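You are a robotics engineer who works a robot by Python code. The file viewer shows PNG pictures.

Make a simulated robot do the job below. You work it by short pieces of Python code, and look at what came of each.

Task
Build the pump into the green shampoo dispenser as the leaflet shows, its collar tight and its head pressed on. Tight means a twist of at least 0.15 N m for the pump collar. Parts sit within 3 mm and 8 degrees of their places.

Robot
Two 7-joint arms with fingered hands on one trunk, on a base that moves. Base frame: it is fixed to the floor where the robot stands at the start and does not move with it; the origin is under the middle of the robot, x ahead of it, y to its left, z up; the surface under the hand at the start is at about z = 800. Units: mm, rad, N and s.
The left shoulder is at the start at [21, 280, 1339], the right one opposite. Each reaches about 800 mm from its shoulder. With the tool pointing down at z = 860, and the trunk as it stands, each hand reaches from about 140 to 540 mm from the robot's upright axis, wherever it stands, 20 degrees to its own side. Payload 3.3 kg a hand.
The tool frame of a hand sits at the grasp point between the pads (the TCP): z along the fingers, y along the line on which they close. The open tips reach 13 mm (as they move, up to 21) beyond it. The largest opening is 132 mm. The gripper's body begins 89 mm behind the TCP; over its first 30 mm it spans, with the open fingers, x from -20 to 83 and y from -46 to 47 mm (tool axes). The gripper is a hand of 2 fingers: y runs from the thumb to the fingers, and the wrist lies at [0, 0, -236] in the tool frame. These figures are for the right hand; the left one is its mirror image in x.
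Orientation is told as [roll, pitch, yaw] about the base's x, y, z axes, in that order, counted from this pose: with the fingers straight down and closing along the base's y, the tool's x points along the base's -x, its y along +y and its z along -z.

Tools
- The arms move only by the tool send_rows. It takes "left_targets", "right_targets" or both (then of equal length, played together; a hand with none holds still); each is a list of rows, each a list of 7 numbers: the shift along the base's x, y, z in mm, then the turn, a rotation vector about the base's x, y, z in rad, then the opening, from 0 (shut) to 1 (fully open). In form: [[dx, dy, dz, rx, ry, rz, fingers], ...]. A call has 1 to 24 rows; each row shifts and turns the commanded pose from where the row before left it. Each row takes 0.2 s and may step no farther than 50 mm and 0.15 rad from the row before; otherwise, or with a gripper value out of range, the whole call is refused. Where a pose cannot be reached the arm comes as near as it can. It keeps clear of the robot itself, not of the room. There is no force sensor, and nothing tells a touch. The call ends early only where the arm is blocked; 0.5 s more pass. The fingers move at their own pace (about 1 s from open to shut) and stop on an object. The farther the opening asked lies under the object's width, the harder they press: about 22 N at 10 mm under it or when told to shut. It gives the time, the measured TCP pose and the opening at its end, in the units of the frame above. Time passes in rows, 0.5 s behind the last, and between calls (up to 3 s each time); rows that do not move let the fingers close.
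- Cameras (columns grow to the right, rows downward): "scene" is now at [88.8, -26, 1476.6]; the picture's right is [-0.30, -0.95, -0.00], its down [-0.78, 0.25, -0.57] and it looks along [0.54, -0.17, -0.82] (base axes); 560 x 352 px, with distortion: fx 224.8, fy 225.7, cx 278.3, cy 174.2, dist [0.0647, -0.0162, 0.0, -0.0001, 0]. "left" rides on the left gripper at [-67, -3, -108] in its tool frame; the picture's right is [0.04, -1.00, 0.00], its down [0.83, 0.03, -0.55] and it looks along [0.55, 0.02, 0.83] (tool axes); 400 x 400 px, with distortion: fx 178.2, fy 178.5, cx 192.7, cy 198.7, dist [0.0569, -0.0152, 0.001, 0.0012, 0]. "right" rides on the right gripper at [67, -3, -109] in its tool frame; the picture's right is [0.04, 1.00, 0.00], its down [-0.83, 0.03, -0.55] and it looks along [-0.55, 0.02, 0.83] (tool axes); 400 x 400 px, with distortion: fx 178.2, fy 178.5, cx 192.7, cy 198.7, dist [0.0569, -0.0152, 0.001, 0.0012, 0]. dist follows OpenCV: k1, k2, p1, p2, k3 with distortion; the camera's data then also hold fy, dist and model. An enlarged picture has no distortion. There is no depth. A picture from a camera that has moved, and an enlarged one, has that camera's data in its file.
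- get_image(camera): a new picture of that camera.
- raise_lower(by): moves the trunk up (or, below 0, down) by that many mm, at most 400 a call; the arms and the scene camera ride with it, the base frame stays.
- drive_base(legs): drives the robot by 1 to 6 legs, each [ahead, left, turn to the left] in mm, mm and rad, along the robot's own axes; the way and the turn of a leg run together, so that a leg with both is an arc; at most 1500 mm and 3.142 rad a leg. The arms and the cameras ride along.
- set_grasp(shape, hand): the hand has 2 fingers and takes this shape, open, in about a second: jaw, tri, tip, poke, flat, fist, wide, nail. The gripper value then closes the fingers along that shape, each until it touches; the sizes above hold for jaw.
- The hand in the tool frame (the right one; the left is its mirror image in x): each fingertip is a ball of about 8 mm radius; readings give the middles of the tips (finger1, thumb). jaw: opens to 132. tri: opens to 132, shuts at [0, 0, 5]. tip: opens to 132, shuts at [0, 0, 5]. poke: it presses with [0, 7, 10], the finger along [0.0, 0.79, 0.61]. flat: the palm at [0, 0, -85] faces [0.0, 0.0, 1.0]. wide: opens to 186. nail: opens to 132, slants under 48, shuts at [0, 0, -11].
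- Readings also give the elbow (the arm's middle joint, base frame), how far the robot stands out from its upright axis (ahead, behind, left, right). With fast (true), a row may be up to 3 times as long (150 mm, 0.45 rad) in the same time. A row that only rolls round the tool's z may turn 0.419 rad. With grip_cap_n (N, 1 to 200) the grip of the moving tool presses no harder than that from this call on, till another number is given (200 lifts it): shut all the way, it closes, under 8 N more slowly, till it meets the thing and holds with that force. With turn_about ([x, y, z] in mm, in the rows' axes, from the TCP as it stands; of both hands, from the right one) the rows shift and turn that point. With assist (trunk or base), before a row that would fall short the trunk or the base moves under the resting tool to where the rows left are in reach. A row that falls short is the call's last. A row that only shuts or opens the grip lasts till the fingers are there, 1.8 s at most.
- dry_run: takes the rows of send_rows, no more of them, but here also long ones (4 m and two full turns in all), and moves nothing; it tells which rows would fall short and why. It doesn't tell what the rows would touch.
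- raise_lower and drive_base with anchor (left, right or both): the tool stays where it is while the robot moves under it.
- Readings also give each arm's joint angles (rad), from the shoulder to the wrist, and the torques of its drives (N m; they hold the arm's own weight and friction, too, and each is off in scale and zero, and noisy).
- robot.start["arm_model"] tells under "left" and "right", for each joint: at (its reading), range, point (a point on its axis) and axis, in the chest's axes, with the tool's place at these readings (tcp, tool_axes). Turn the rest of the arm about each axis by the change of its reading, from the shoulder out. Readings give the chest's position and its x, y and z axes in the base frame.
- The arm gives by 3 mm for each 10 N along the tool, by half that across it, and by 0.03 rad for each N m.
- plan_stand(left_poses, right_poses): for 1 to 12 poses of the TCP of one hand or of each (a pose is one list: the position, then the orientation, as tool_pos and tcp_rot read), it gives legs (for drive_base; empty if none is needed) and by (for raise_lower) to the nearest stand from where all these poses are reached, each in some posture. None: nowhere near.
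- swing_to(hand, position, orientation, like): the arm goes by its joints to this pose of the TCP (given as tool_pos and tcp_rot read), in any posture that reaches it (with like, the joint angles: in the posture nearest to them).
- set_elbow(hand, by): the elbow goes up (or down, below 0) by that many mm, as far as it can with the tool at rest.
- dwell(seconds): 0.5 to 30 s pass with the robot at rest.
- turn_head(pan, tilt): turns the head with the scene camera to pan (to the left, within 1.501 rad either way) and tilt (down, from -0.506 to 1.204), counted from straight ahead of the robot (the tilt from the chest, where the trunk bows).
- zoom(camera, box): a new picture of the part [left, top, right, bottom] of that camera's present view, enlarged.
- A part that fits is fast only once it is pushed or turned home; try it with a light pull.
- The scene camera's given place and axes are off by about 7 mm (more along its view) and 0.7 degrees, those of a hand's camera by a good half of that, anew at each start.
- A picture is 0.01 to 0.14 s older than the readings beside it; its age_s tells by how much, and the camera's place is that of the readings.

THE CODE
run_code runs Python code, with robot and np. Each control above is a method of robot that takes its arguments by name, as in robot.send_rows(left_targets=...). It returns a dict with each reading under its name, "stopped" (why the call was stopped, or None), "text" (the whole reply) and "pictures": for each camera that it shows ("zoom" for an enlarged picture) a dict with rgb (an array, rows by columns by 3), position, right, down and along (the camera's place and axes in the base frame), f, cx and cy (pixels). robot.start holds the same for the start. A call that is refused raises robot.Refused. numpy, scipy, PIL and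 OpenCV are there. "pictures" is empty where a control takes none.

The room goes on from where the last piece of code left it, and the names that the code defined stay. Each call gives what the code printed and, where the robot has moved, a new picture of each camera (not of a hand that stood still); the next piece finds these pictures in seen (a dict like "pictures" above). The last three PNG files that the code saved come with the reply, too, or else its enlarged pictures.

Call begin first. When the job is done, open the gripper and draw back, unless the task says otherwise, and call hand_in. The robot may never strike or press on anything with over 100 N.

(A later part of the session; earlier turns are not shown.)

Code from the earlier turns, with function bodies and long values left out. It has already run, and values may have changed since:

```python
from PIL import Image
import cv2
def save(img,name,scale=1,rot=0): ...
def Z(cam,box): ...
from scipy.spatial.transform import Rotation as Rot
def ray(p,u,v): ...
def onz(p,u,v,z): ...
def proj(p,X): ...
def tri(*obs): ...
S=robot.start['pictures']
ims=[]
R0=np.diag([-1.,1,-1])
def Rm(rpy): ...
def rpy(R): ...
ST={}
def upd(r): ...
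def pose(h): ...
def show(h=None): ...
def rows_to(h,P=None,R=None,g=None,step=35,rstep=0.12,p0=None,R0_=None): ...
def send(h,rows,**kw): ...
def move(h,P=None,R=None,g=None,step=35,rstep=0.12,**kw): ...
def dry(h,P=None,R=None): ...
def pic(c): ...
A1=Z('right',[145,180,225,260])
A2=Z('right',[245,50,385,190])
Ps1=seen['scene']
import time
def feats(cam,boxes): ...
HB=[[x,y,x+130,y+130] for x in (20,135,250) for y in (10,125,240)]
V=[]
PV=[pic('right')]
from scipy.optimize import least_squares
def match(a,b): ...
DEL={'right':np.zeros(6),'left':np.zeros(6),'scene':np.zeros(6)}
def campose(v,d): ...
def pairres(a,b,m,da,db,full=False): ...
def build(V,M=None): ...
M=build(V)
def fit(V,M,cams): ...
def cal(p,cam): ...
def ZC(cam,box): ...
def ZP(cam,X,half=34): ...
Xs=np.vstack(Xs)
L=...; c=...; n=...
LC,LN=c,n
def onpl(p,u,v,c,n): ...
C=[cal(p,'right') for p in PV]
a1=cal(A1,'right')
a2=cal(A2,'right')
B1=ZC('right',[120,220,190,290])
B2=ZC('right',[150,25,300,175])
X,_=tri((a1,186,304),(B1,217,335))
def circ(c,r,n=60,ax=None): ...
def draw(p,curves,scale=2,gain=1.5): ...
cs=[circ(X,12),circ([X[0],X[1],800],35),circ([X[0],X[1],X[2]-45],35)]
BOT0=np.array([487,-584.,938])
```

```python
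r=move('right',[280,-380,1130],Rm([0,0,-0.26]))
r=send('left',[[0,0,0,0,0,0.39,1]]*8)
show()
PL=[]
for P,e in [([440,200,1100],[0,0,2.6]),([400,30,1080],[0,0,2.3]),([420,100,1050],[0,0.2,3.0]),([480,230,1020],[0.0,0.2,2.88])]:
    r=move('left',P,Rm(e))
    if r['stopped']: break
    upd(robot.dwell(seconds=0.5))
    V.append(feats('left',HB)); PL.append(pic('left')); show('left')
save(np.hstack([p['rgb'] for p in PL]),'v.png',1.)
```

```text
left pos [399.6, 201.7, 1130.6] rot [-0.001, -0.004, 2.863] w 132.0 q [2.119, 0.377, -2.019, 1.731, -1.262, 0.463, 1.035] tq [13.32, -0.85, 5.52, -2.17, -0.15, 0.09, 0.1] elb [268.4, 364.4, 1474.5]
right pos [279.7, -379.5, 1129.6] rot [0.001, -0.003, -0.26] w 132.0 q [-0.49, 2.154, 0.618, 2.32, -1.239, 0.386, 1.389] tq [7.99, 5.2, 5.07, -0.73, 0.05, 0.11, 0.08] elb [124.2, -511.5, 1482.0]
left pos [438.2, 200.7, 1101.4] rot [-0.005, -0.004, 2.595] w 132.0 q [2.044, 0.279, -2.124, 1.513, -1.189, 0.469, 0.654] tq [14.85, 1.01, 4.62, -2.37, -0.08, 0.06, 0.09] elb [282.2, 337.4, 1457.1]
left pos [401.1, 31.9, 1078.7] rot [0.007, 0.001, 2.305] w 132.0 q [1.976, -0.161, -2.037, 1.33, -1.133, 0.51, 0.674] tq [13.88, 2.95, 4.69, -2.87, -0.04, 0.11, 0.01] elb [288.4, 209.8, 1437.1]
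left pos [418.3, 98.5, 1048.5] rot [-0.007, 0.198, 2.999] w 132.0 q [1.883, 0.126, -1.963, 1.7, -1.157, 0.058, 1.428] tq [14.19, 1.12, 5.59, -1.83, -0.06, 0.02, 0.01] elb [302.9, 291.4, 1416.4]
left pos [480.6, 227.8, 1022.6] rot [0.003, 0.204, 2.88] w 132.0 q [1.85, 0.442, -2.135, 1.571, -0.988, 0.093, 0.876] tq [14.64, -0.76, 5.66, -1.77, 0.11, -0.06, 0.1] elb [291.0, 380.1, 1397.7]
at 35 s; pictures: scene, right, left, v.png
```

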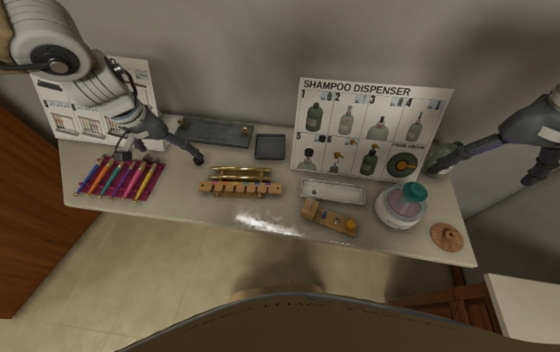

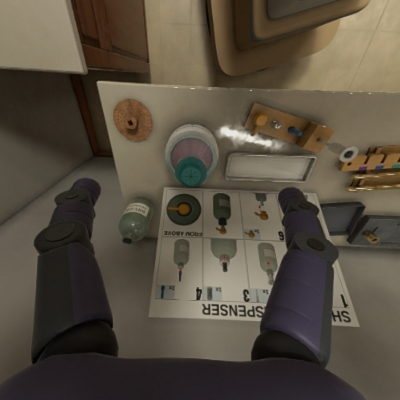

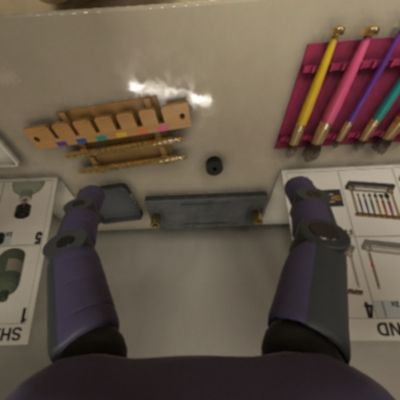

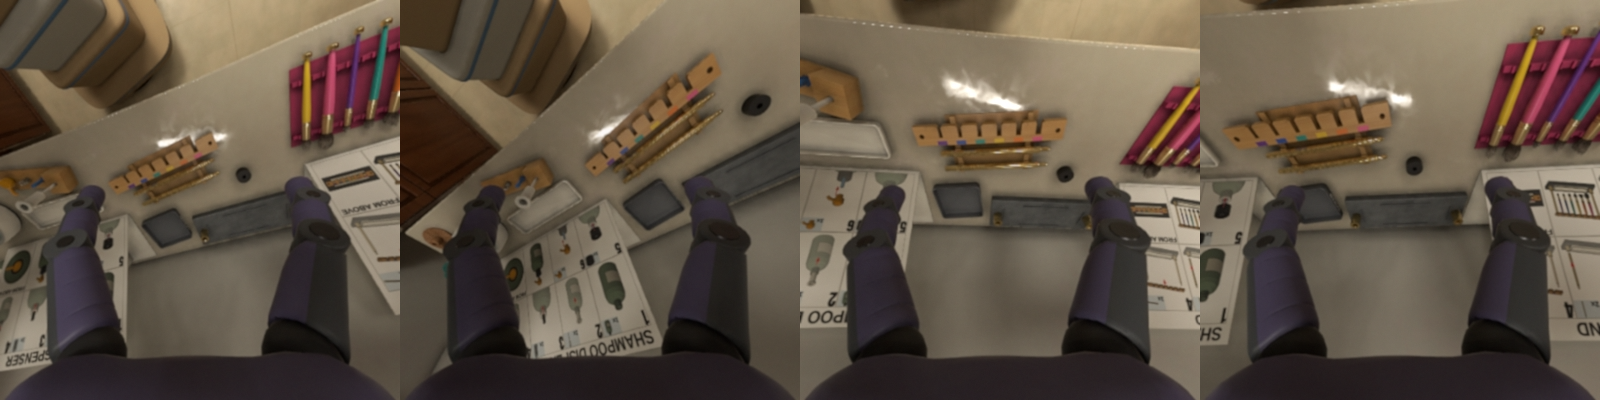

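```python
V.append(feats('right',HB))
SB=[[x,y,x+140,y+88] for x in (30,160,280,350) for y in (70,150)]
V.append(feats('scene',SB))
M=build(V,M); print({k:len(v) for k,v in M.items()})
fit(V,M,['right','left','scene'])
for (i,j),m in M.items():
    if len(m)>8:
        e,X,_,_=pairres(V[i],V[j],m,DEL[V[i]['cam']],DEL[V[j]['cam']],True); print(i,j,len(m),round(np.median(e)*1000,2),round(np.median(abs(e))*1000,2),end=' | ')
CL=[cal(p,'left') for p in PL]
print(tri((CL[0],243,175),(CL[1],358,105),(CL[2],264,174),(CL[3],214,167)))
K1=ZC('left',[180,132,248,200]); K2=ZC('right',[98,185,172,259])
```

```text
{(0, 1): 505, (0, 2): 224, (0, 3): 152, (0, 4): 362, (1, 2): 207, (1, 3): 132, (1, 4): 325, (2, 3): 268, (2, 4): 321, (3, 4): 319, (0, 5): 11, (0, 6): 21, (0, 7): 18, (0, 8): 4, (0, 9): 468, (0, 10): 192, (1, 5): 17, (1, 6): 19, (1, 7): 7, (1, 8): 1, (1, 9): 360, (1, 10): 141, (2, 5): 25, (2, 6): 152, (2, 7): 54, (2, 8): 12, (2, 9): 336, (2, 10): 281, (3, 5): 6, (3, 6): 36, (3, 7): 28, (3, 8): 11, (3, 9): 192, (3, 10): 162, (4, 5): 11, (4, 6): 69, (4, 7): 45, (4, 8): 7, (4, 9): 511, (4, 10): 349, (5, 6): 115, (5, 7): 116, (5, 8): 179, (5, 9): 2, (5, 10): 65, (6, 7): 130, (6, 8): 52, (6, 9): 48, (6, 10): 203, (7, 8): 113, (7, 9): 13, (7, 10): 90, (8, 9): 3, (8, 10): 66, (9, 10): 257}
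med res before/after (mrad) 1.2060874148496439 0.5261703245114847 [ 0.361 -4.793  1.304 -1.845 -4.057 -7.611 -0.468 -5.829  1.854 -8.946  0.572  4.103 -3.196  2.7    4.066 15.527  0.759  4.68 ]
0 1 505 0.11 0.77 | 0 2 224 0.15 0.55 | 0 3 152 -0.54 0.63 | 0 4 362 0.04 0.33 | 1 2 207 0.56 0.66 | 1 3 132 -0.28 0.5 | 1 4 325 -0.07 0.46 | 2 3 268 -0.22 0.4 | 2 4 321 0.09 0.25 | 3 4 319 0.23 0.4 | 0 5 11 -1.29 1.72 | 0 6 21 -0.25 0.59 | 0 7 18 0.24 2.67 | 0 9 468 0.99 1.46 | 0 10 192 -0.16 0.28 | 1 5 17 2.06 15.83 | 1 6 19 -0.19 0.71 | 1 9 360 0.96 1.0 | 1 10 141 -0.57 0.74 | 2 5 25 0.63 0.63 | 2 6 152 -0.03 0.25 | 2 7 54 -0.21 1.12 | 2 8 12 -2.93 2.93 | 2 9 336 0.43 0.89 | 2 10 281 0.04 0.27 | 3 6 36 0.23 0.7 | 3 7 28 0.06 0.56 | 3 8 11 -2.15 2.15 | 3 9 192 0.64 0.74 | 3 10 162 -0.02 0.3 | 4 5 11 0.92 2.62 | 4 6 69 -0.03 0.73 | 4 7 45 0.08 0.65 | 4 9 511 0.09 0.35 | 4 10 349 0.1 0.22 | 5 6 115 0.34 0.53 | 5 7 116 0.14 0.41 | 5 8 179 -1.29 1.33 | 5 10 65 -0.05 0.42 | 6 7 130 0.61 0.75 | 6 8 52 -1.63 1.63 | 6 9 48 -0.33 0.91 | 6 10 203 0.11 0.44 | 7 8 113 -0.59 1.34 | 7 9 13 0.43 0.49 | 7 10 90 0.18 0.31 | 8 10 66 -0.53 0.88 | 9 10 257 0.21 0.32 | (array([611.826, 234.053, 811.436]), [0.96, 2.04, 2.61, 1.84])
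at 35 s; pictures: 161_zoom.png, 162_zoom.png, 163_zoom.png
```

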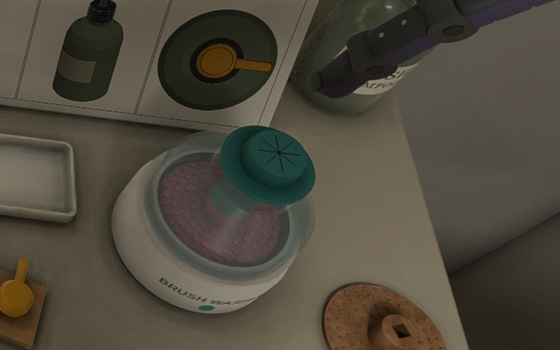

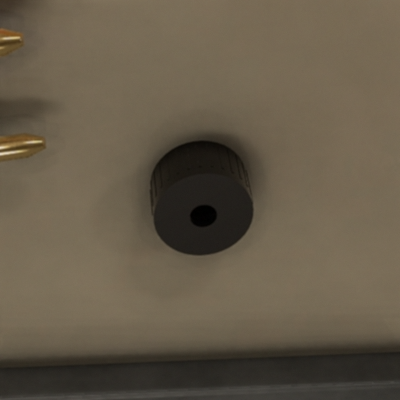

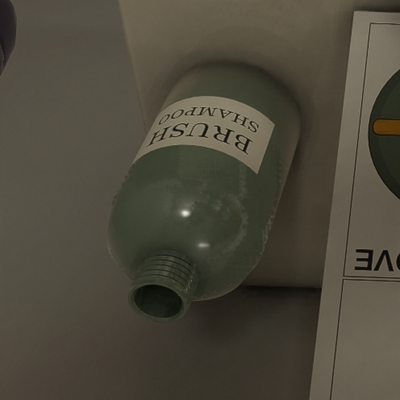

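```python
AM=robot.start['arm_model']
def fk(h,q,chest=None):
    m=AM[h]; R=np.eye(3); t=np.zeros(3); pts=[]
    for i in range(7):
        a=np.array(m['axis'][i]);a/=np.linalg.norm(a);p=np.array(m['point'][i])
        pts.append(R@p+t)
        Ri=Rot.from_rotvec(a*(q[i]-m['at'][i])).as_matrix()
        t=t+R@(p-Ri@p); R=R@Ri
    c=np.array(ST['chest position']) if chest is None else np.array(chest); CA=np.array(ST['chest axes']).T
    return CA@(R@np.array(m['tcp'])+t)+c, CA@R@np.array(m['tool_axes']).T, np.array(pts)@CA.T+c
for h in ('left','right'):
    p,R,pts=fk(h,ST[h+'_joint angles']); print(p,rpy(R),ST[h+'_tool_pos'],ST[h+'_tcp_rot'])
def ik(h,P,R,q0=None,chest=None,w=3.0):
    rg=np.array(AM[h]['range']); mid=rg.mean(1); hw=(rg[:,1]-rg[:,0])/2
    q0=np.array(ST[h+'_joint angles'] if q0 is None else q0)
    def f(q):
        p,Rq,_=fk(h,q,chest)
        return np.r_[p-P,300*Rot.from_matrix(Rq@R.T).as_rotvec(),w*((q-mid)/hw)**3]
    s=least_squares(f,np.clip(q0,rg[:,0]+.01,rg[:,1]-.01),bounds=(rg[:,0],rg[:,1]))
    q=s.x; return q,round(float(np.linalg.norm(s.fun[:6])),1),round(float(np.min(np.minimum(q-rg[:,0],rg[:,1]-q))),2)
def RT(az,tilt,roll=0):
    # tool leaning so that it points toward azimuth az by 'tilt' from straight down; right-hand camera on the near/under side for roll 0
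    return Rot.from_euler('z',az).as_matrix()@Rot.from_euler('y',-tilt).as_matrix()@Rot.from_euler('z',roll).as_matrix()@R0
for dz in (0,-100,-200):
    ch=[6,-3,1339+dz]
    for tl in (0,0.25,0.45):
        print(dz,tl,'bottle',ik('right',np.array([487,-584,926]),RT(-0.4,tl),chest=ch),'collar',ik('left',np.array([612,234,812]),RT(-0.2,tl,np.pi),chest=ch)[1:])
print(ST['chest position'],ST['stands out'])
```

```text
[ 477.1    229.377 1023.971] [0.005 0.207 2.881] [480.6, 227.8, 1022.6] [0.003, 0.204, 2.88]
[ 275.391 -379.053 1131.886] [-0.001 -0.007 -0.26 ] [278.2, -379.8, 1128.7] [-0.001, -0.003, -0.26]
0 0 bottle (array([-1.152,  2.481, -0.057,  1.24 , -0.18 ,  0.529,  1.22 ]), 86.4, 0.0) collar (90.3, 0.0)
0 0.25 bottle (array([-1.152,  2.42 , -0.02 ,  1.336, -0.151,  0.255,  1.188]), 57.7, 0.0) collar (48.3, 0.0)
0 0.45 bottle (array([-1.152,  2.358, -0.003,  1.438, -0.099, -0.001,  1.144]), 45.0, 0.0) collar (20.4, 0.0)
-100 0 bottle (array([-1.152,  2.566, -0.133,  0.982, -0.128,  0.869,  1.285]), 34.1, 0.0) collar (63.2, 0.0)
-100 0.25 bottle (array([-1.152,  2.405,  0.227,  1.067, -0.491,  0.525,  0.977]), 0.1, 0.0) collar (15.4, 0.0)
-100 0.45 bottle (array([-1.034,  2.241,  0.284,  1.364, -0.481,  0.121,  0.936]), 0.1, 0.12) collar (0.0, 0.57)
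-200 0 bottle (array([-1.152,  2.566, -0.3  ,  0.627,  0.296,  1.267,  1.616]), 11.7, 0.0) collar (50.9, 0.0)
-200 0.25 bottle (array([-0.927,  2.418,  0.276,  1.048, -0.788,  0.638,  0.802]), 0.1, 0.15) collar (0.3, 0.01)
-200 0.45 bottle (array([-0.762,  2.221,  0.348,  1.388, -0.779,  0.223,  0.833]), 0.0, 0.34) collar (0.0, 0.45)
[5.5, -2.2, 1338.3] [513.0, 280.0, 457.0, 589.0]
at 35 s; pictures: none, as the robot has not moved
```

```python
ch=[6,-3,1339-150]
for h,P,R in [('right',[280,-380,1129],RT(-0.26,0)),('right',[330,-420,1100],RT(-0.4,0.35)),('right',[487,-584,1000],RT(-0.4,0.35)),('right',[487,-584,926],RT(-0.4,0.35)),('right',[487,-584,1110],RT(-0.4,0.35)),('right',[380,-400,1110],RT(-0.2,0.35)),('right',[375,-130,1110],RT(0.4,0.35)),('right',[375,0,1110],RT(0.6,0.35)),('right',[375,0,926],RT(0.6,0.35)),('right',[430,130,926],RT(0.7,0.35)),('left',[480,228,1022],RT(-0.26,0.2,np.pi)),('left',[612,234,812],RT(-0.2,0.35,np.pi))]:
    print(h,P,ik(h,np.array(P),R,chest=ch),ik(h,np.array(P),R,chest=[6,-3,1339])[1:])
r=send('right',[[0,0,0,0,0,0,0.19]])
show('right'); print(ST['right_fingertips'])
F1=ZP('scene',pose('right')[0]+[0,0,40],60); F2=ZC('right',[130,150,270,290])
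```

```text
right [280, -380, 1129] (array([-0.071,  2.494,  0.425,  2.048, -1.228,  0.911,  1.155]), 0.1, 0.07) (0.0, 0.21)
right [330, -420, 1100] (array([-0.013,  2.344,  0.375,  2.243, -1.15 ,  0.431,  1.419]), 0.0, 0.22) (0.1, 0.12)
right [487, -584, 1000] (array([-0.794,  2.329,  0.343,  1.206, -0.857,  0.453,  0.784]), 0.1, 0.24) (0.2, 0.0)
right [487, -584, 926] (array([-0.953,  2.294,  0.328,  1.246, -0.678,  0.346,  0.866]), 0.1, 0.2) (49.9, 0.0)
right [487, -584, 1110] (array([-0.66 ,  2.514,  0.206,  0.996, -0.962,  0.773,  0.691]), 0.1, 0.05) (0.1, 0.26)
right [380, -400, 1110] (array([-0.199,  2.37 ,  0.504,  2.047, -1.128,  0.451,  1.181]), 0.0, 0.2) (0.0, 0.3)
right [375, -130, 1110] (array([-0.851,  2.566,  1.541,  2.12 , -1.328,  0.357,  1.248]), 34.1, 0.0) (35.9, 0.0)
right [375, 0, 1110] (array([-0.924,  2.566,  1.549,  2.152, -1.084,  0.271,  1.151]), 114.1, 0.0) (119.8, 0.0)
right [375, 0, 926] (array([-1.152,  2.566,  1.177,  2.235, -0.8  , -0.129,  0.993]), 126.9, 0.0) (188.7, 0.0)
right [430, 130, 926] (array([-1.152,  2.566,  1.16 ,  2.139, -0.612, -0.085,  0.812]), 232.1, 0.0) (290.1, 0.0)
left [480, 228, 1022] (array([ 2.206,  0.394, -2.143,  1.535, -1.141,  0.438,  0.87 ]), 0.0, 0.32) (0.0, 0.37)
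left [612, 234, 812] (array([ 1.466,  0.091, -2.024,  0.47 , -0.9  ,  0.244,  0.366]), 0.2, 0.44) (33.5, 0.0)
right pos [278.2, -380.5, 1128.9] rot [0.001, -0.003, -0.26] w 24.0 q [-0.485, 2.149, 0.614, 2.321, -1.243, 0.386, 1.388] tq [7.98, 4.94, 5.02, -0.61, 0.03, 0.09, 0.08] elb [123.5, -517.6, 1479.0]
[[-0.3, 20.6, 5.2], [-0.1, -21.3, 5.5]]
at 38 s; pictures: scene, right, 166_zoom.png, 167_zoom.png
```

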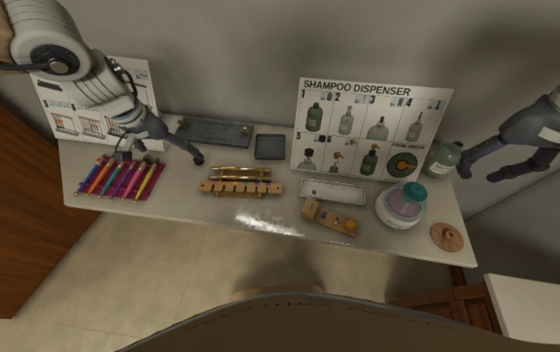

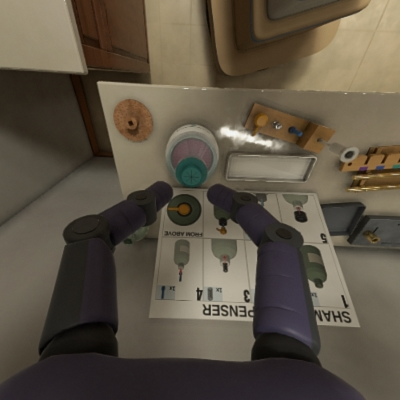

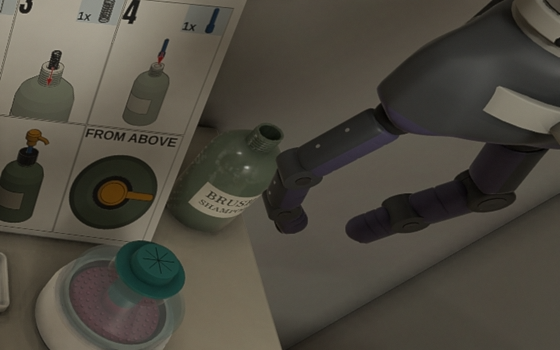

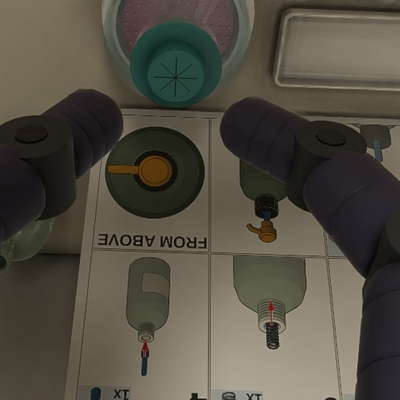

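```python
rng=np.random.default_rng(0)
def ikm(h,P,R,chest=None,n=12):
    rg=np.array(AM[h]['range']); out=[]
    for k in range(n):
        q,e,m=ik(h,np.array(P,float),R,q0=rng.uniform(rg[:,0],rg[:,1]),chest=chest)
        if e<1.5 and not any(np.linalg.norm(q-o[0])<0.2 for o in out): out.append((q,e,m))
    return sorted(out,key=lambda o:-o[2])
t=time.time()
for dz in (0,-150):
    ch=[6,-3,1339+dz]
    for nm,P,R in [('bottle',[487,-584,926],RT(-0.4,0.35)),('head',[311,-243,825],RT(0,0)),('pump',[373,-132,920],RT(0,0)),('pumphi',[373,-132,1080],RT(0,0)),('spot',[375,0,940],RT(0,0)),('spothi',[375,0,1080],RT(0,0)),('spot tilt',[375,0,926],RT(0.4,0.35))]:
        print(dz,nm,[(np.round(q,2).tolist(),m) for q,e,m in ikm('right',P,R,ch,8)])
print(time.time()-t)
```

```text
0 bottle [([0.62, 0.54, 0.41, 0.9, -0.79, -1.24, -1.0], 0.68), ([1.19, 0.94, -1.44, 0.81, -0.95, -0.12, 0.23], 0.52)]
0 head [([1.15, 0.56, -1.87, 1.65, -1.07, -0.39, 1.05], 0.4), ([-0.0, 0.05, -0.26, 1.74, 0.33, -1.73, -1.64], 0.28)]
0 pump [([1.54, 0.15, -2.03, 1.52, -1.1, -0.01, 1.37], 0.36), ([0.37, -0.05, -0.56, 1.63, 0.38, -1.99, -1.37], 0.02)]
0 pumphi [([2.04, 0.18, -2.07, 1.77, -1.08, 0.37, 1.57], 0.38)]
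0 spot [([1.54, -0.3, -2.01, 1.06, -1.17, 0.17, 1.4], 0.1)]
0 spothi [([2.0, -0.26, -2.04, 1.33, -1.1, 0.53, 1.62], 0.14)]
0 spot tilt [([1.4, -0.08, -1.88, 1.53, -1.13, -0.49, 1.17], 0.32), ([0.33, -0.11, -0.87, 1.65, 0.2, -1.64, -1.28], 0.29)]
-150 bottle [([1.89, 0.24, 2.06, 1.16, 0.98, 0.2, 2.05], 0.48), ([-0.95, 2.29, 0.33, 1.25, -0.68, 0.35, 0.87], 0.2)]
-150 head [([1.74, 0.58, -2.1, 2.1, -1.12, -0.09, 1.46], 0.34)]
-150 pump [([2.01, 0.18, -2.07, 1.77, -1.08, 0.34, 1.57], 0.38)]
-150 pumphi [([2.44, 0.14, -2.1, 1.65, -1.11, 0.82, 1.48], 0.35)]
-150 spot [([2.03, -0.26, -2.04, 1.33, -1.09, 0.56, 1.62], 0.14)]
-150 spothi []
-150 spot tilt [([1.98, -0.1, -1.92, 1.81, -1.08, -0.05, 1.51], 0.3)]
15.132226705551147
at 38 s; pictures: none, as the robot has not moved
```

```python
qA=[2.0,0.8,-2.1,2.1,-1.1,0.3,1.4]
for P in ([280,-380,1130],[250,-450,1180]):
    q1,e,m=ik('right',np.array(P),RT(-0.26,0),q0=qA); print(q1,e,m)
    q0=np.array(ST['right_joint angles'])
    for s in np.linspace(0,1,9):
        p,R,pts=fk('right',q0+(q1-q0)*s); print(round(s,2),p.round(),'elb',pts[3].round(),'wr',pts[5].round())
Sx=cal(Ps1,'scene'); S0=cal(S['scene'],'scene')
print('rail',tri((cal(ims[0],'scene'),315,55),(cal(ims[3],'scene'),409,151)))
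print('wall foot',onz(C[1],102,150,0),onz(C[1],0,208,0))
```

```text
[ 2.487  1.063 -2.294  2.284 -1.391  0.374  1.36 ] 0.1 0.07
0.0 [ 274. -380. 1131.] elb [ 122. -515. 1481.] wr [ 273. -379. 1368.]
0.12 [ 259. -421. 1135.] elb [  63. -540. 1467.] wr [ 245. -433. 1371.]
0.25 [ 246. -425. 1122.] elb [  27. -559. 1429.] wr [ 223. -465. 1354.]
0.38 [ 244. -398. 1104.] elb [  20. -569. 1384.] wr [ 219. -471. 1328.]
0.5 [ 251. -358. 1093.] elb [  40. -572. 1350.] wr [ 232. -455. 1308.]
0.62 [ 258. -323. 1091.] elb [  77. -567. 1339.] wr [ 252. -427. 1303.]
0.75 [ 264. -310. 1094.] elb [ 115. -557. 1356.] wr [ 271. -398. 1313.]
0.88 [ 272. -329. 1104.] elb [ 138. -542. 1398.] wr [ 281. -380. 1335.]
1.0 [ 280. -380. 1130.] elb [ 134. -524. 1455.] wr [ 280. -380. 1366.]
[ 2.84   1.063 -2.566  2.215 -1.466  0.506  1.148] 30.4 0.0
0.0 [ 274. -380. 1131.] elb [ 122. -515. 1481.] wr [ 273. -379. 1368.]
0.12 [ 257. -426. 1139.] elb [  58. -540. 1467.] wr [ 243. -438. 1375.]
0.25 [ 242. -429. 1127.] elb [  19. -559. 1427.] wr [ 220. -472. 1359.]
0.38 [ 242. -400. 1111.] elb [  15. -570. 1381.] wr [ 218. -479. 1333.]
0.5 [ 249. -359. 1104.] elb [  39. -572. 1349.] wr [ 235. -463. 1316.]
0.62 [ 257. -330. 1106.] elb [  78. -567. 1346.] wr [ 258. -437. 1317.]
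0.75 [ 263. -330. 1115.] elb [ 110. -557. 1375.] wr [ 275. -413. 1336.]
0.88 [ 269. -364. 1136.] elb [ 117. -543. 1425.] wr [ 280. -405. 1368.]
1.0 [ 265. -426. 1173.] elb [  90. -527. 1481.] wr [ 267. -419. 1410.]
rail (array([ 318.399, -799.982, 1245.119]), [19.45, 19.45])
wall foot [  507.55  -1176.615     0.   ] [  750.815 -2246.569     0.   ]
at 38 s; pictures: none, as the robot has not moved
```

```python
q1,e,m=ik('right',np.array([300,-380,1120]),RT(-0.26,0),q0=qA); print(q1,e,m)
r=upd(robot.swing_to(hand='right',position=[300,-380,1120],orientation=[0,0,-0.26],like=[float(x) for x in q1]))
show('right'); print(r['stopped'])
for P,R in [([400,-520,1060],RT(-0.35,0.25)),([470,-577,990],RT(-0.35,0.3)),([487,-584,926],RT(-0.35,0.3)),([487,-584,1120],RT(-0.35,0.3))]:
    for dz in (0,-100):
        print(dz,ik('right',np.array(P),R,chest=[6,-3,1339+dz]))
```

```text
[ 2.409  1.021 -2.291  2.195 -1.356  0.34   1.318] 0.1 0.11
right pos [301.3, -379.5, 1120.6] rot [0.004, 0.001, -0.262] w 24.0 q [2.45, 1.018, -2.327, 2.215, -1.337, 0.353, 1.333] tq [8.62, -5.86, 5.57, -0.49, 0.06, 0.17, 0.12] elb [143.6, -517.1, 1457.0]
None
0 (array([ 1.953,  1.237, -2.013,  1.663, -1.295, -0.058,  0.76 ]), 0.0, 0.17)
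-100 (array([ 2.429,  1.121, -2.31 ,  1.636, -1.422,  0.168,  0.774]), 0.1, 0.04)
0 (array([ 1.491,  1.046, -1.714,  1.045, -1.083, -0.035,  0.364]), 0.0, 0.38)
-100 (array([ 1.921,  1.039, -2.017,  1.119, -1.239,  0.097,  0.442]), 0.0, 0.23)
0 (array([ 1.267,  0.862, -1.573,  0.655, -0.972,  0.017,  0.166]), 0.0, 0.49)
-100 (array([ 1.631,  0.974, -1.828,  0.916, -1.135,  0.061,  0.33 ]), 0.0, 0.33)
0 (array([ 1.981,  0.925, -2.103,  0.928, -1.263,  0.215,  0.368]), 0.0, 0.2)
-100 (array([ 2.219,  0.712, -2.454,  0.704, -1.348,  0.559,  0.282]), 0.1, 0.11)
at 43 s; pictures: scene, right
```

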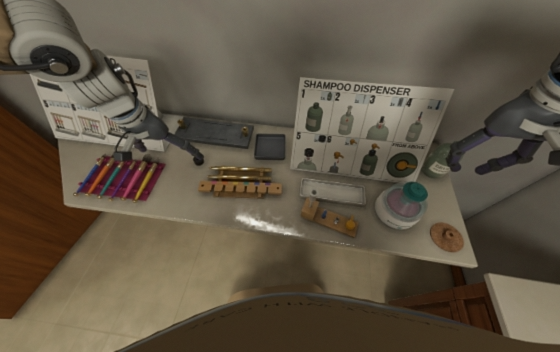

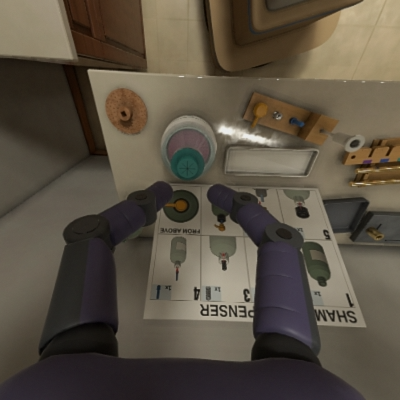

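```python
r=move('right',[380,-530,1060],RT(-0.3,0.25),g=0.38)
if not r['stopped']: r=move('right',[450,-574,995],RT(-0.28,0.28),step=25)
upd(robot.dwell(seconds=0.5))
show('right')
k2=cal(K2['raw'],'right'); a1=cal(A1,'right'); b1=cal(B1['raw'],'right')
N1=ZP('right',BOT0+[0,0,-20],50)
X,e=tri((a1,186,304),(b1,217,335),(k2,158,301)); print(X,e)
save(draw(N1,[circ(X,12.5),circ([X[0],X[1],800],36)]),'b.png')
```

```text
right pos [447.1, -575.0, 995.6] rot [-0.002, -0.289, -0.273] w 49.7 q [1.77, 1.124, -2.145, 1.278, -0.949, 0.061, 0.471] tq [11.25, -1.98, 5.72, -0.14, 0.41, -0.01, 0.08] elb [170.0, -533.3, 1357.3]
[ 487.223 -583.957  938.932] [0.45, 0.13, 0.58]
at 47 s; pictures: scene, right, b.png
```

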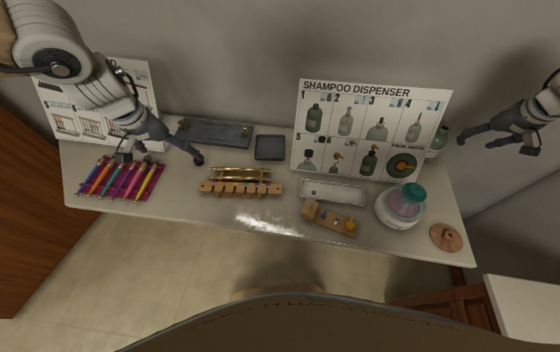

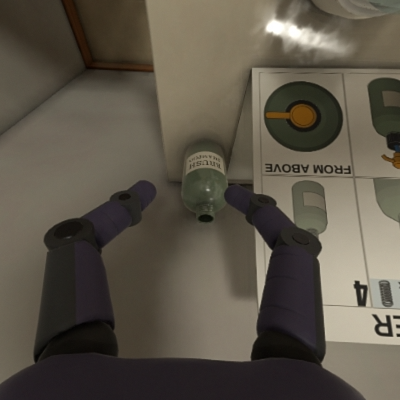

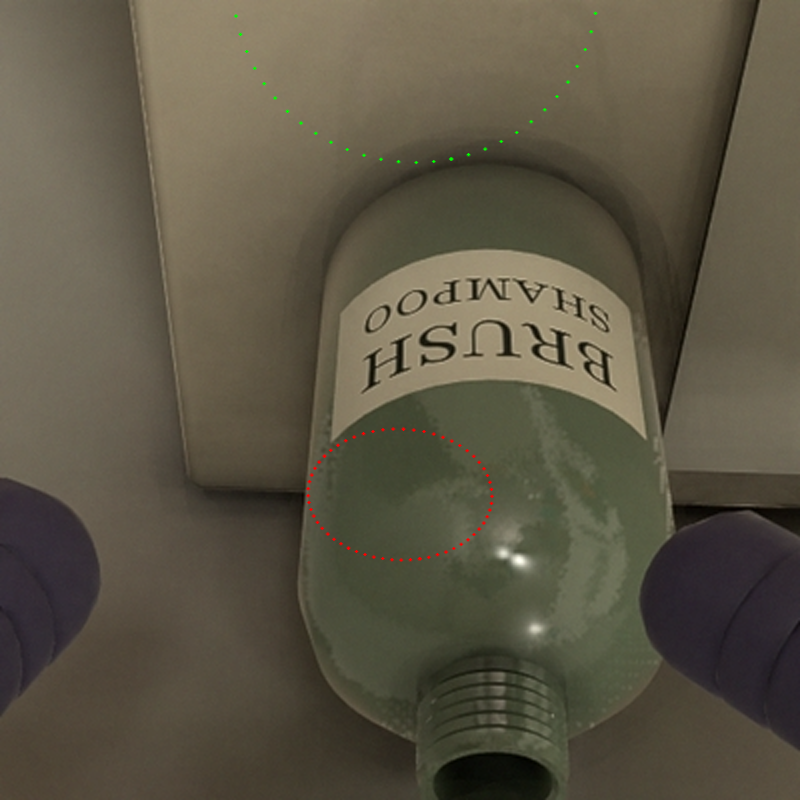

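```python
N2=ZC('right',[155,130,255,230]); N3=ZC('scene',[405,110,485,180])
X=onz(N2,*proj(N2,onz(cal(pic('right'),'right'),206,218,939)),939); print(X)
cs=[circ(X,12.5),circ([X[0],X[1],800],36),circ([487,-584,800],36)]
i1=draw(N2,cs); i2=draw(N3,cs)
i2=cv2.resize(i2,(int(i2.shape[1]*800/i2.shape[0]),800))
save(np.hstack([i1,i2]),'b.png')
```

```text
[ 558.254 -583.159  939.   ]
at 47 s; pictures: none, as the robot has not moved
```

View /workdir/runs/start0/b.png

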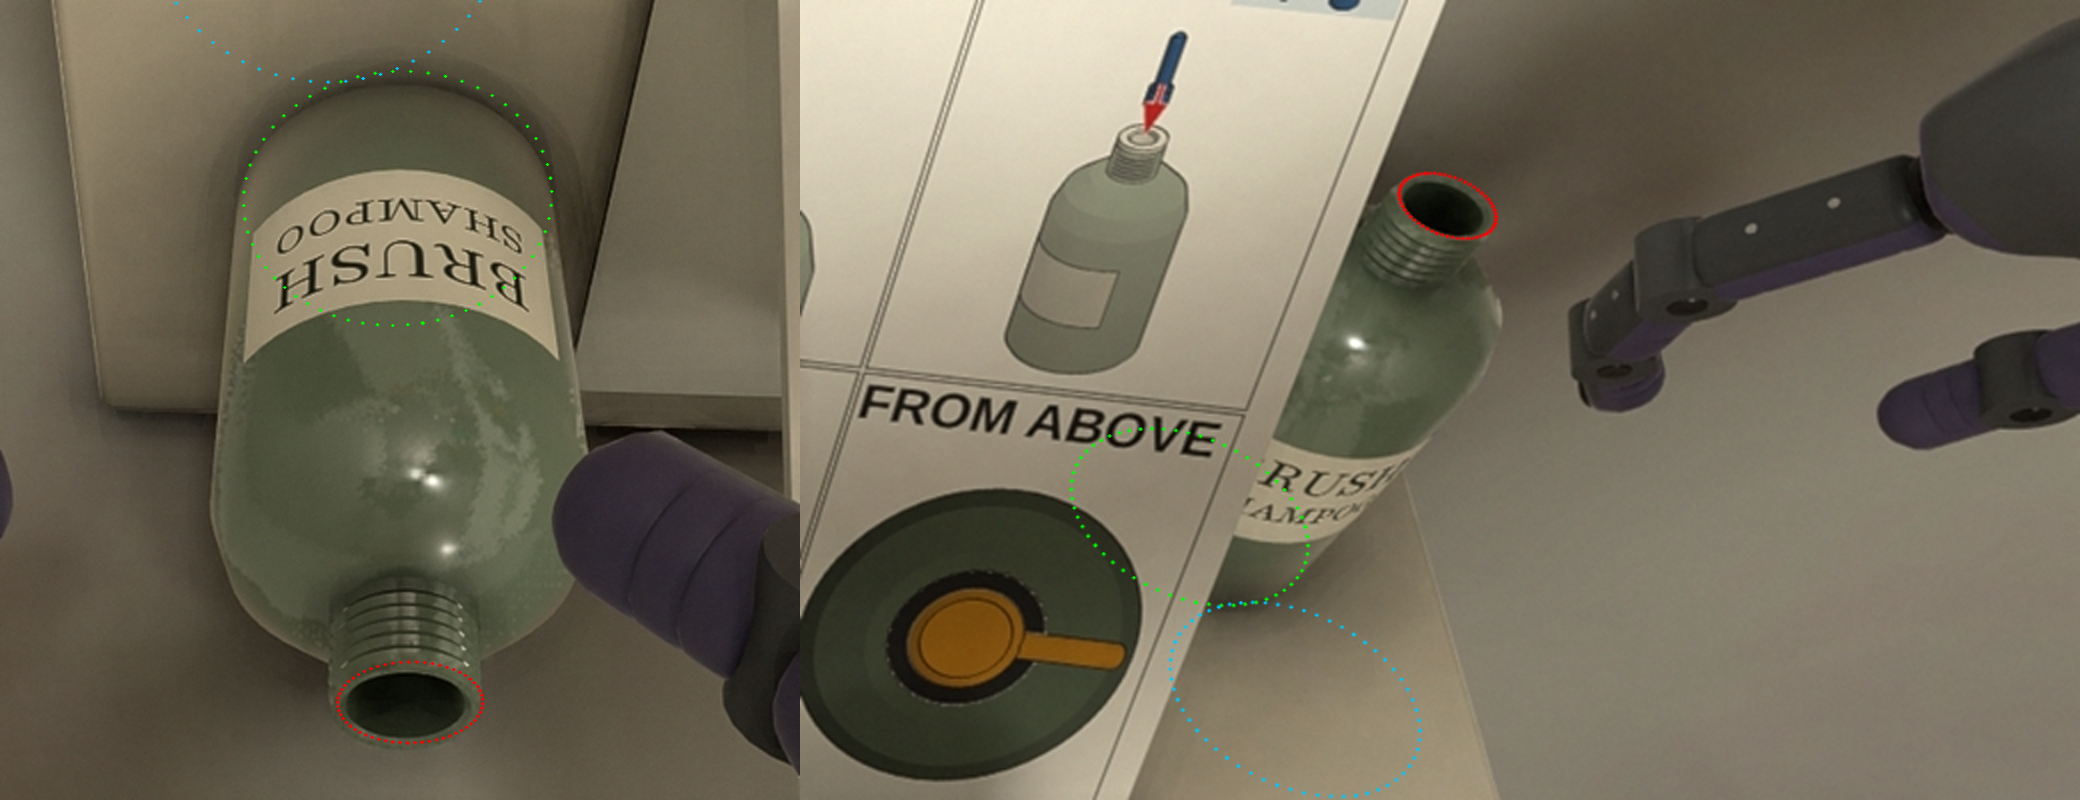

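```python
_n=[0]
def save(img,name='p',scale=1,rot=0):
    im=Image.fromarray(np.asarray(img).astype(np.uint8))
    if rot: im=im.rotate(rot,expand=True)
    if scale!=1: im=im.resize((int(im.width*scale),int(im.height*scale)),Image.LANCZOS)
    _n[0]+=1; im.save('%s_%d.png'%(name.replace('.png',''),_n[0]))
TH=np.radians(-14.87); TD=np.array([np.cos(TH),np.sin(TH),0]); TL=np.array([-np.sin(TH),np.cos(TH),0]); TZ=np.array([0,0,1.])
def T(X): X=np.array(X); return np.stack([X@TD,X@TL,X@TZ],-1)
def Ti(d,l,z): return d*TD+l*TL+z*TZ
X,e=tri((N2,408/2,705/2),(N3,(1447-800)*350/800,206*350/800)); print('mouth',X,e,T(X))
BOT1=X
print('table back corner',T(onz(N2,51,203,800)),'back edge',T(onz(N2,330,213,800)))
print('stand foot',T(onz(N2,290,180,800)),T(onz(N2,326,0,800)))
pr=cal(pic('right'),'right')
for uv in [(252,68),(254,190),(257,333)]: print('leaf edge',T(onpl(pr,*uv,LC,LN)))
print('tool',T(pose('right')[0]))
print('wall foot on floor',T(onz(pr,85,68,0)))
W1=ZC('right',[170,40,330,200]); save(draw(W1,[]),'w')
print(ST['right_fingertips'])
```

```text
mouth [ 557.805 -583.176  939.274] [0.37, 0.37] [ 688.783 -420.498  939.274]
table back corner [ 758.006 -494.95   800.   ] back edge [ 757.855 -343.284  800.   ]
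stand foot [ 734.927 -369.065  800.   ] [ 635.026 -371.7    800.   ]
leaf edge [ 550.972 -372.812  807.593]
leaf edge [ 626.927 -372.602  941.338]
leaf edge [ 695.309 -374.931 1061.749]
tool [ 579.687 -441.006  995.6  ]
wall foot on floor [ 785.916 -999.757    0.   ]
[[-0.4, 32.0, 5.6], [0.7, -32.6, 4.7]]
at 47 s; pictures: w_1.png
```

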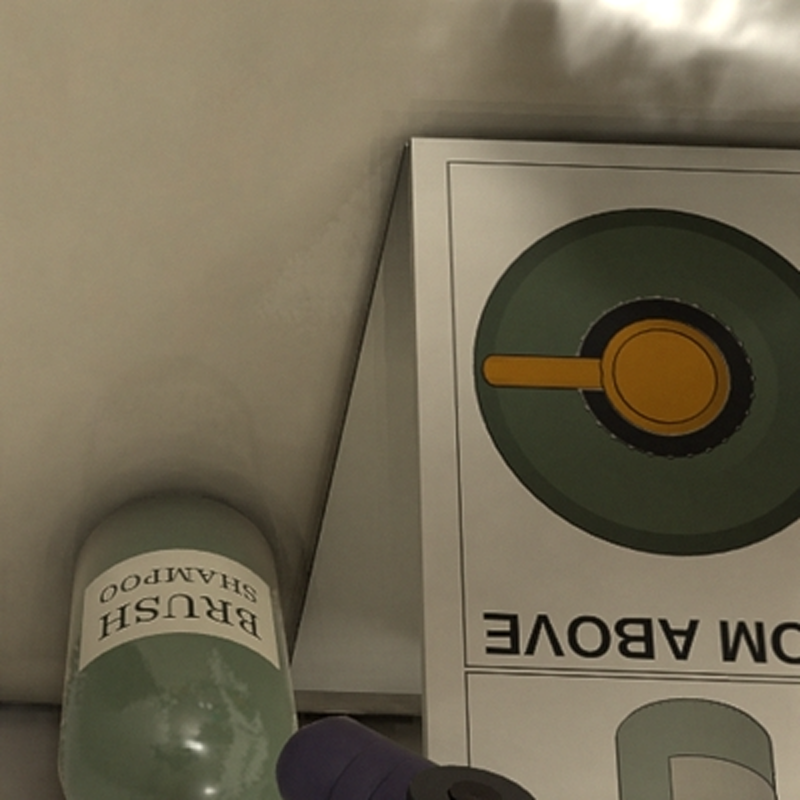

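```python
r=send('right',[[0,0,0,0,0,0,0.30]])
pr=cal(pic('right'),'right'); p,R=pose('right')
def tool(h,X): p,R=pose(h); return (np.array(X)-p)@R
def world(h,x): p,R=pose(h); return np.array(x,float)@R.T+p
yy,zz=np.meshgrid(np.arange(-80,81,10),np.arange(-90,21,10))
grid=world('right',np.c_[0*yy.ravel(),yy.ravel(),zz.ravel()])
tips=[world('right',t) for t in ST['right_fingertips']]
save(draw(pr,[grid,tips[0],tips[1],world('right',[0,0,0]),world('right',[[0,50,z] for z in range(-90,10,2)])],3,2),'g')
print(ST['right_fingertips'],ST['right_gripper_width'])
pl=cal(S['left'],'left')
print('base corner', onz(C[3],172,95,100),onz(C[3],172,95,250), onz(C[3],287,90,100),onz(C[3],287,90,250))
print('cabinet foot',onz(C[3],122,118,0),onz(C[3],112,0,0))
print('counter corner',tri((C[0],117,120),(C[4],22,180),(C[1],118,28)))
```

```text
[[0.3, 27.5, 5.3], [0.1, -28.2, 4.6]] 40.1
base corner [  58.68  -294.844  100.   ] [  89.565 -287.443  250.   ] [189.508 286.199 100.   ] [202.181 212.712 250.   ]
cabinet foot [  80.382 -622.561    0.   ] [-414.144 -468.801    0.   ]
counter corner (array([ 161.844, -565.954,  802.574]), [4.48, 1.74, 3.67])
at 49 s; pictures: scene, right, g_2.png
```

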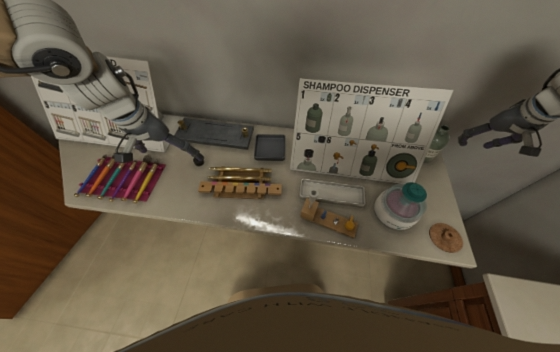

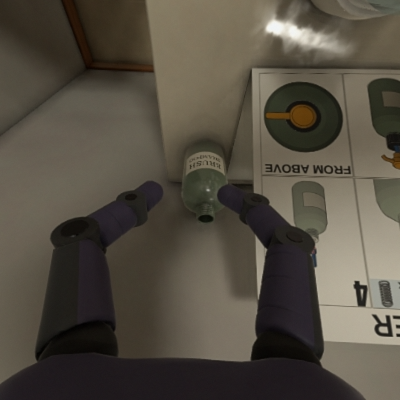

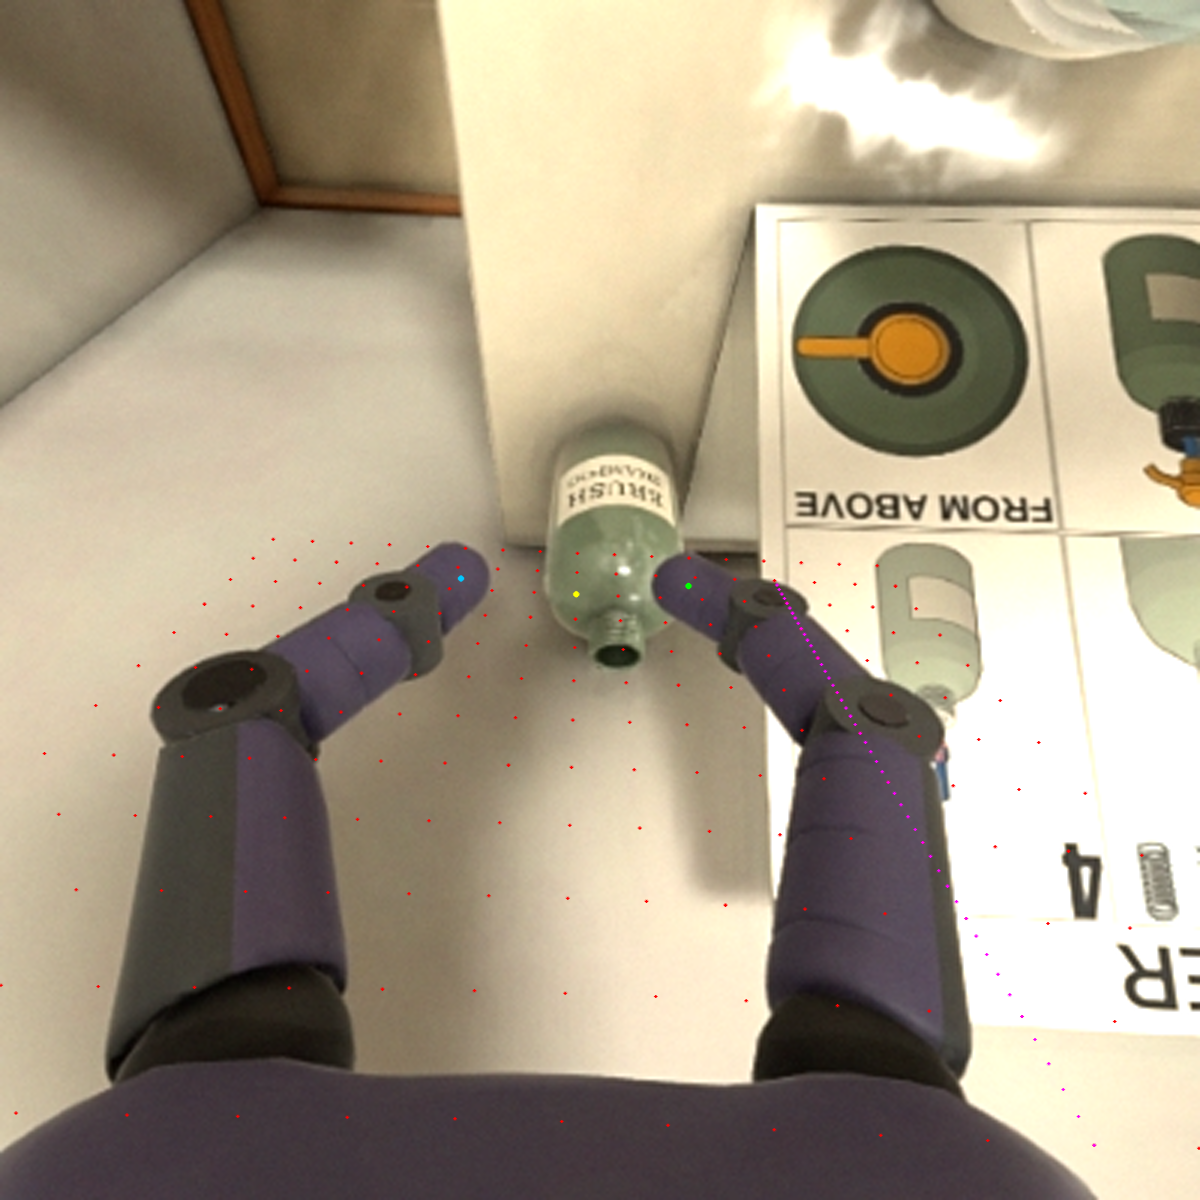

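```python
def spheres(h,w):
    s=1 if h=='right' else -1
    L=[(0,w/2+8,5,8),(0,-w/2-8,5,8),(0,w/2+20,-12,11),(0,-w/2-21,-12,11),(0,w/2+27,-42,13),(0,-w/2-35,-42,14),(0,w/4+32,-66,12),(0,-w/4-36,-66,12),(0,36,-92,13),(0,-36,-92,13),(0,24,-115,24),(0,-24,-115,24),(s*67,-3,-115,24),(0,0,-170,45),(0,0,-236,55)]
    return np.array(L,float)
def clear(h,P,R,w):
    sp=spheres(h,w); X=T(sp[:,:3]@R.T+P); r=sp[:,3]
    a=np.maximum(-372-X[:,1],0); b=np.maximum((548+(X[:,2]-800)*0.566-X[:,0])*0.87,0); c=np.maximum(X[:,2]-1065,0)
    return round(float((np.sqrt(a*a+b*b+c*c)-r).min())),round(float((765-X[:,0]-r).min()))
GP=BOT1+[0,0,-11]
for az in (-0.26,0.0,0.2,0.4,0.6):
    for tl in (0.5,0.8,1.1):
        R=RT(az,tl); P=GP-R[:,2]*5
        print(az,tl,clear('right',P,R,40),[ik('right',P,R,chest=[6+dx,-3+dy,1339+dz])[1:] for dx,dy,dz in((0,0,-100),(0,0,-200),(60,-40,-150),(90,-80,-150))])
```

```text
-0.26 0.5 (-12, 68) [(0.0, 0.48), (0.0, 0.32), (0.0, 0.35), (0.0, 0.3)]
-0.26 0.8 (-12, 68) [(0.0, 0.81), (0.0, 0.57), (0.0, 0.67), (0.0, 0.51)]
-0.26 1.1 (-12, 68) [(0.0, 1.07), (0.0, 0.89), (0.0, 0.61), (0.0, 0.41)]
0.0 0.5 (-4, 61) [(0.0, 0.53), (0.1, 0.37), (0.0, 0.38), (0.0, 0.35)]
0.0 0.8 (-1, 61) [(0.0, 0.81), (0.0, 0.6), (0.0, 0.78), (0.0, 0.6)]
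0.0 1.1 (1, 61) [(0.0, 1.22), (0.0, 1.06), (0.0, 0.75), (0.0, 0.53)]
0.2 0.5 (3, 54) [(0.1, 0.42), (0.2, 0.27), (0.0, 0.39), (0.0, 0.37)]
0.2 0.8 (7, 56) [(0.0, 0.76), (0.0, 0.58), (0.0, 0.77), (0.0, 0.72)]
0.2 1.1 (8, 56) [(0.0, 0.96), (0.0, 0.99), (0.0, 0.92), (0.0, 0.68)]
0.4 0.5 (11, 46) [(0.5, 0.05), (1.4, 0.0), (0.0, 0.39), (0.0, 0.37)]
0.4 0.8 (13, 50) [(0.1, 0.49), (0.0, 0.59), (0.0, 0.69), (0.0, 0.79)]
0.4 1.1 (15, 51) [(0.0, 0.54), (0.0, 0.82), (0.0, 1.12), (0.0, 0.87)]
0.6 0.5 (18, 35) [(15.7, 0.0), (17.3, 0.0), (0.0, 0.38), (0.0, 0.36)]
0.6 0.8 (21, 42) [(13.0, 0.17), (0.5, 0.22), (0.0, 0.59), (0.0, 0.66)]
0.6 1.1 (22, 44) [(22.3, 0.17), (1.5, 0.22), (0.0, 0.93), (0.0, 1.08)]
at 49 s; pictures: none, as the robot has not moved
```

```python
def ortho(p,z=800,d=(280,780),l=(-520,620),s=1.4):
    D,Lq=np.meshgrid(np.arange(d[1],d[0],-1/s),np.arange(l[1],l[0],-1/s),indexing='ij')
    X=D.ravel()[:,None]*TD+Lq.ravel()[:,None]*TL+[0,0,z]
    Y=X-p['position']; c=np.c_[Y@p['right'],Y@p['down']]/(Y@p['along'])[:,None]
    if p.get('dist') is not None:
        r2=(c**2).sum(1)[:,None]; c=c*(1+p['dist'][0]*r2+p['dist'][1]*r2**2)
    uv=c*[p['f'],p.get('fy',p['f'])]+[p['cx'],p['cy']]
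    im=cv2.remap(p['rgb'],uv[:,0].reshape(D.shape).astype(np.float32),uv[:,1].reshape(D.shape).astype(np.float32),cv2.INTER_CUBIC)
    im=np.clip(im*1.4,0,255).astype(np.uint8)
    for x in range(-600,900,100):
        cv2.line(im,(int((l[1]-x)*s),0),(int((l[1]-x)*s),im.shape[0]),(0,255,255),1); cv2.putText(im,str(x),(int((l[1]-x)*s)+2,12),0,0.45,(255,255,0))
        cv2.line(im,(0,int((d[1]-x)*s)),(im.shape[1],int((d[1]-x)*s)),(0,255,255),1); cv2.putText(im,str(x),(2,int((d[1]-x)*s)-2),0,0.45,(255,255,0))
    return im
save(ortho(ZC('scene',[100,40,500,291])),'o')
print(T([0,0,0]),T([612,234,800]),T([373,-132,800]))
```

```text
[0. 0. 0.] [531.454 383.219 800.   ] [394.383 -31.858 800.   ]
at 49 s; pictures: o_3.png
```

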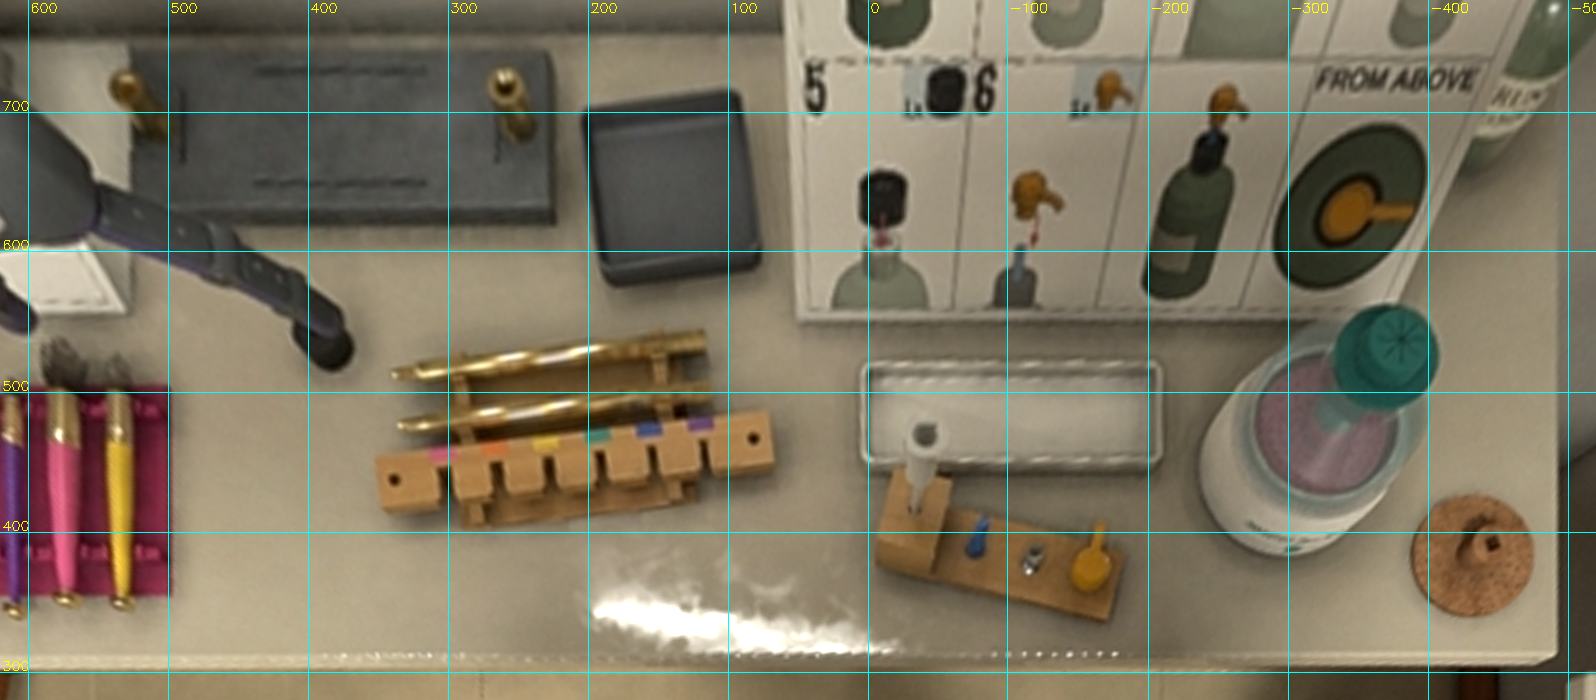

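```python
r=upd(robot.raise_lower(by=-130,anchor='both')); show(); print(ST['chest position'])
RG=RT(0.4,0.8); PG=GP-RG[:,2]*5
PRE=PG-RG[:,2]*60
print(T(PRE),clear('right',PRE,RG,45),ik('right',PRE,RG)[1:])
dry('right',PRE,RG)
```

```text
left pos [480.6, 227.4, 1023.3] rot [0.003, 0.205, 2.881] w 132.0 q [2.159, 0.449, -2.07, 1.595, -1.173, 0.342, 0.881] tq [13.42, -1.78, 4.96, -2.86, 0.25, -0.09, 0.09] elb [261.5, 384.0, 1346.6]
right pos [446.5, -575.5, 996.1] rot [-0.004, -0.287, -0.276] w 40.1 q [2.18, 1.117, -2.157, 1.29, -1.323, 0.133, 0.422] tq [10.05, -6.49, 5.99, -0.15, 0.5, -0.05, 0.1] elb [156.9, -532.3, 1278.8]
[10.8, -1.3, 1210.1]
[ 651.933 -449.069  973.56 ] (43, 82) (0.0, 0.58)
every row is in reach
right fingertips at the last pose, as now bent (base frame): [[507.0, -573.0, 970.0], [528.0, -625.0, 971.0]]
at 51 s; pictures: scene
```

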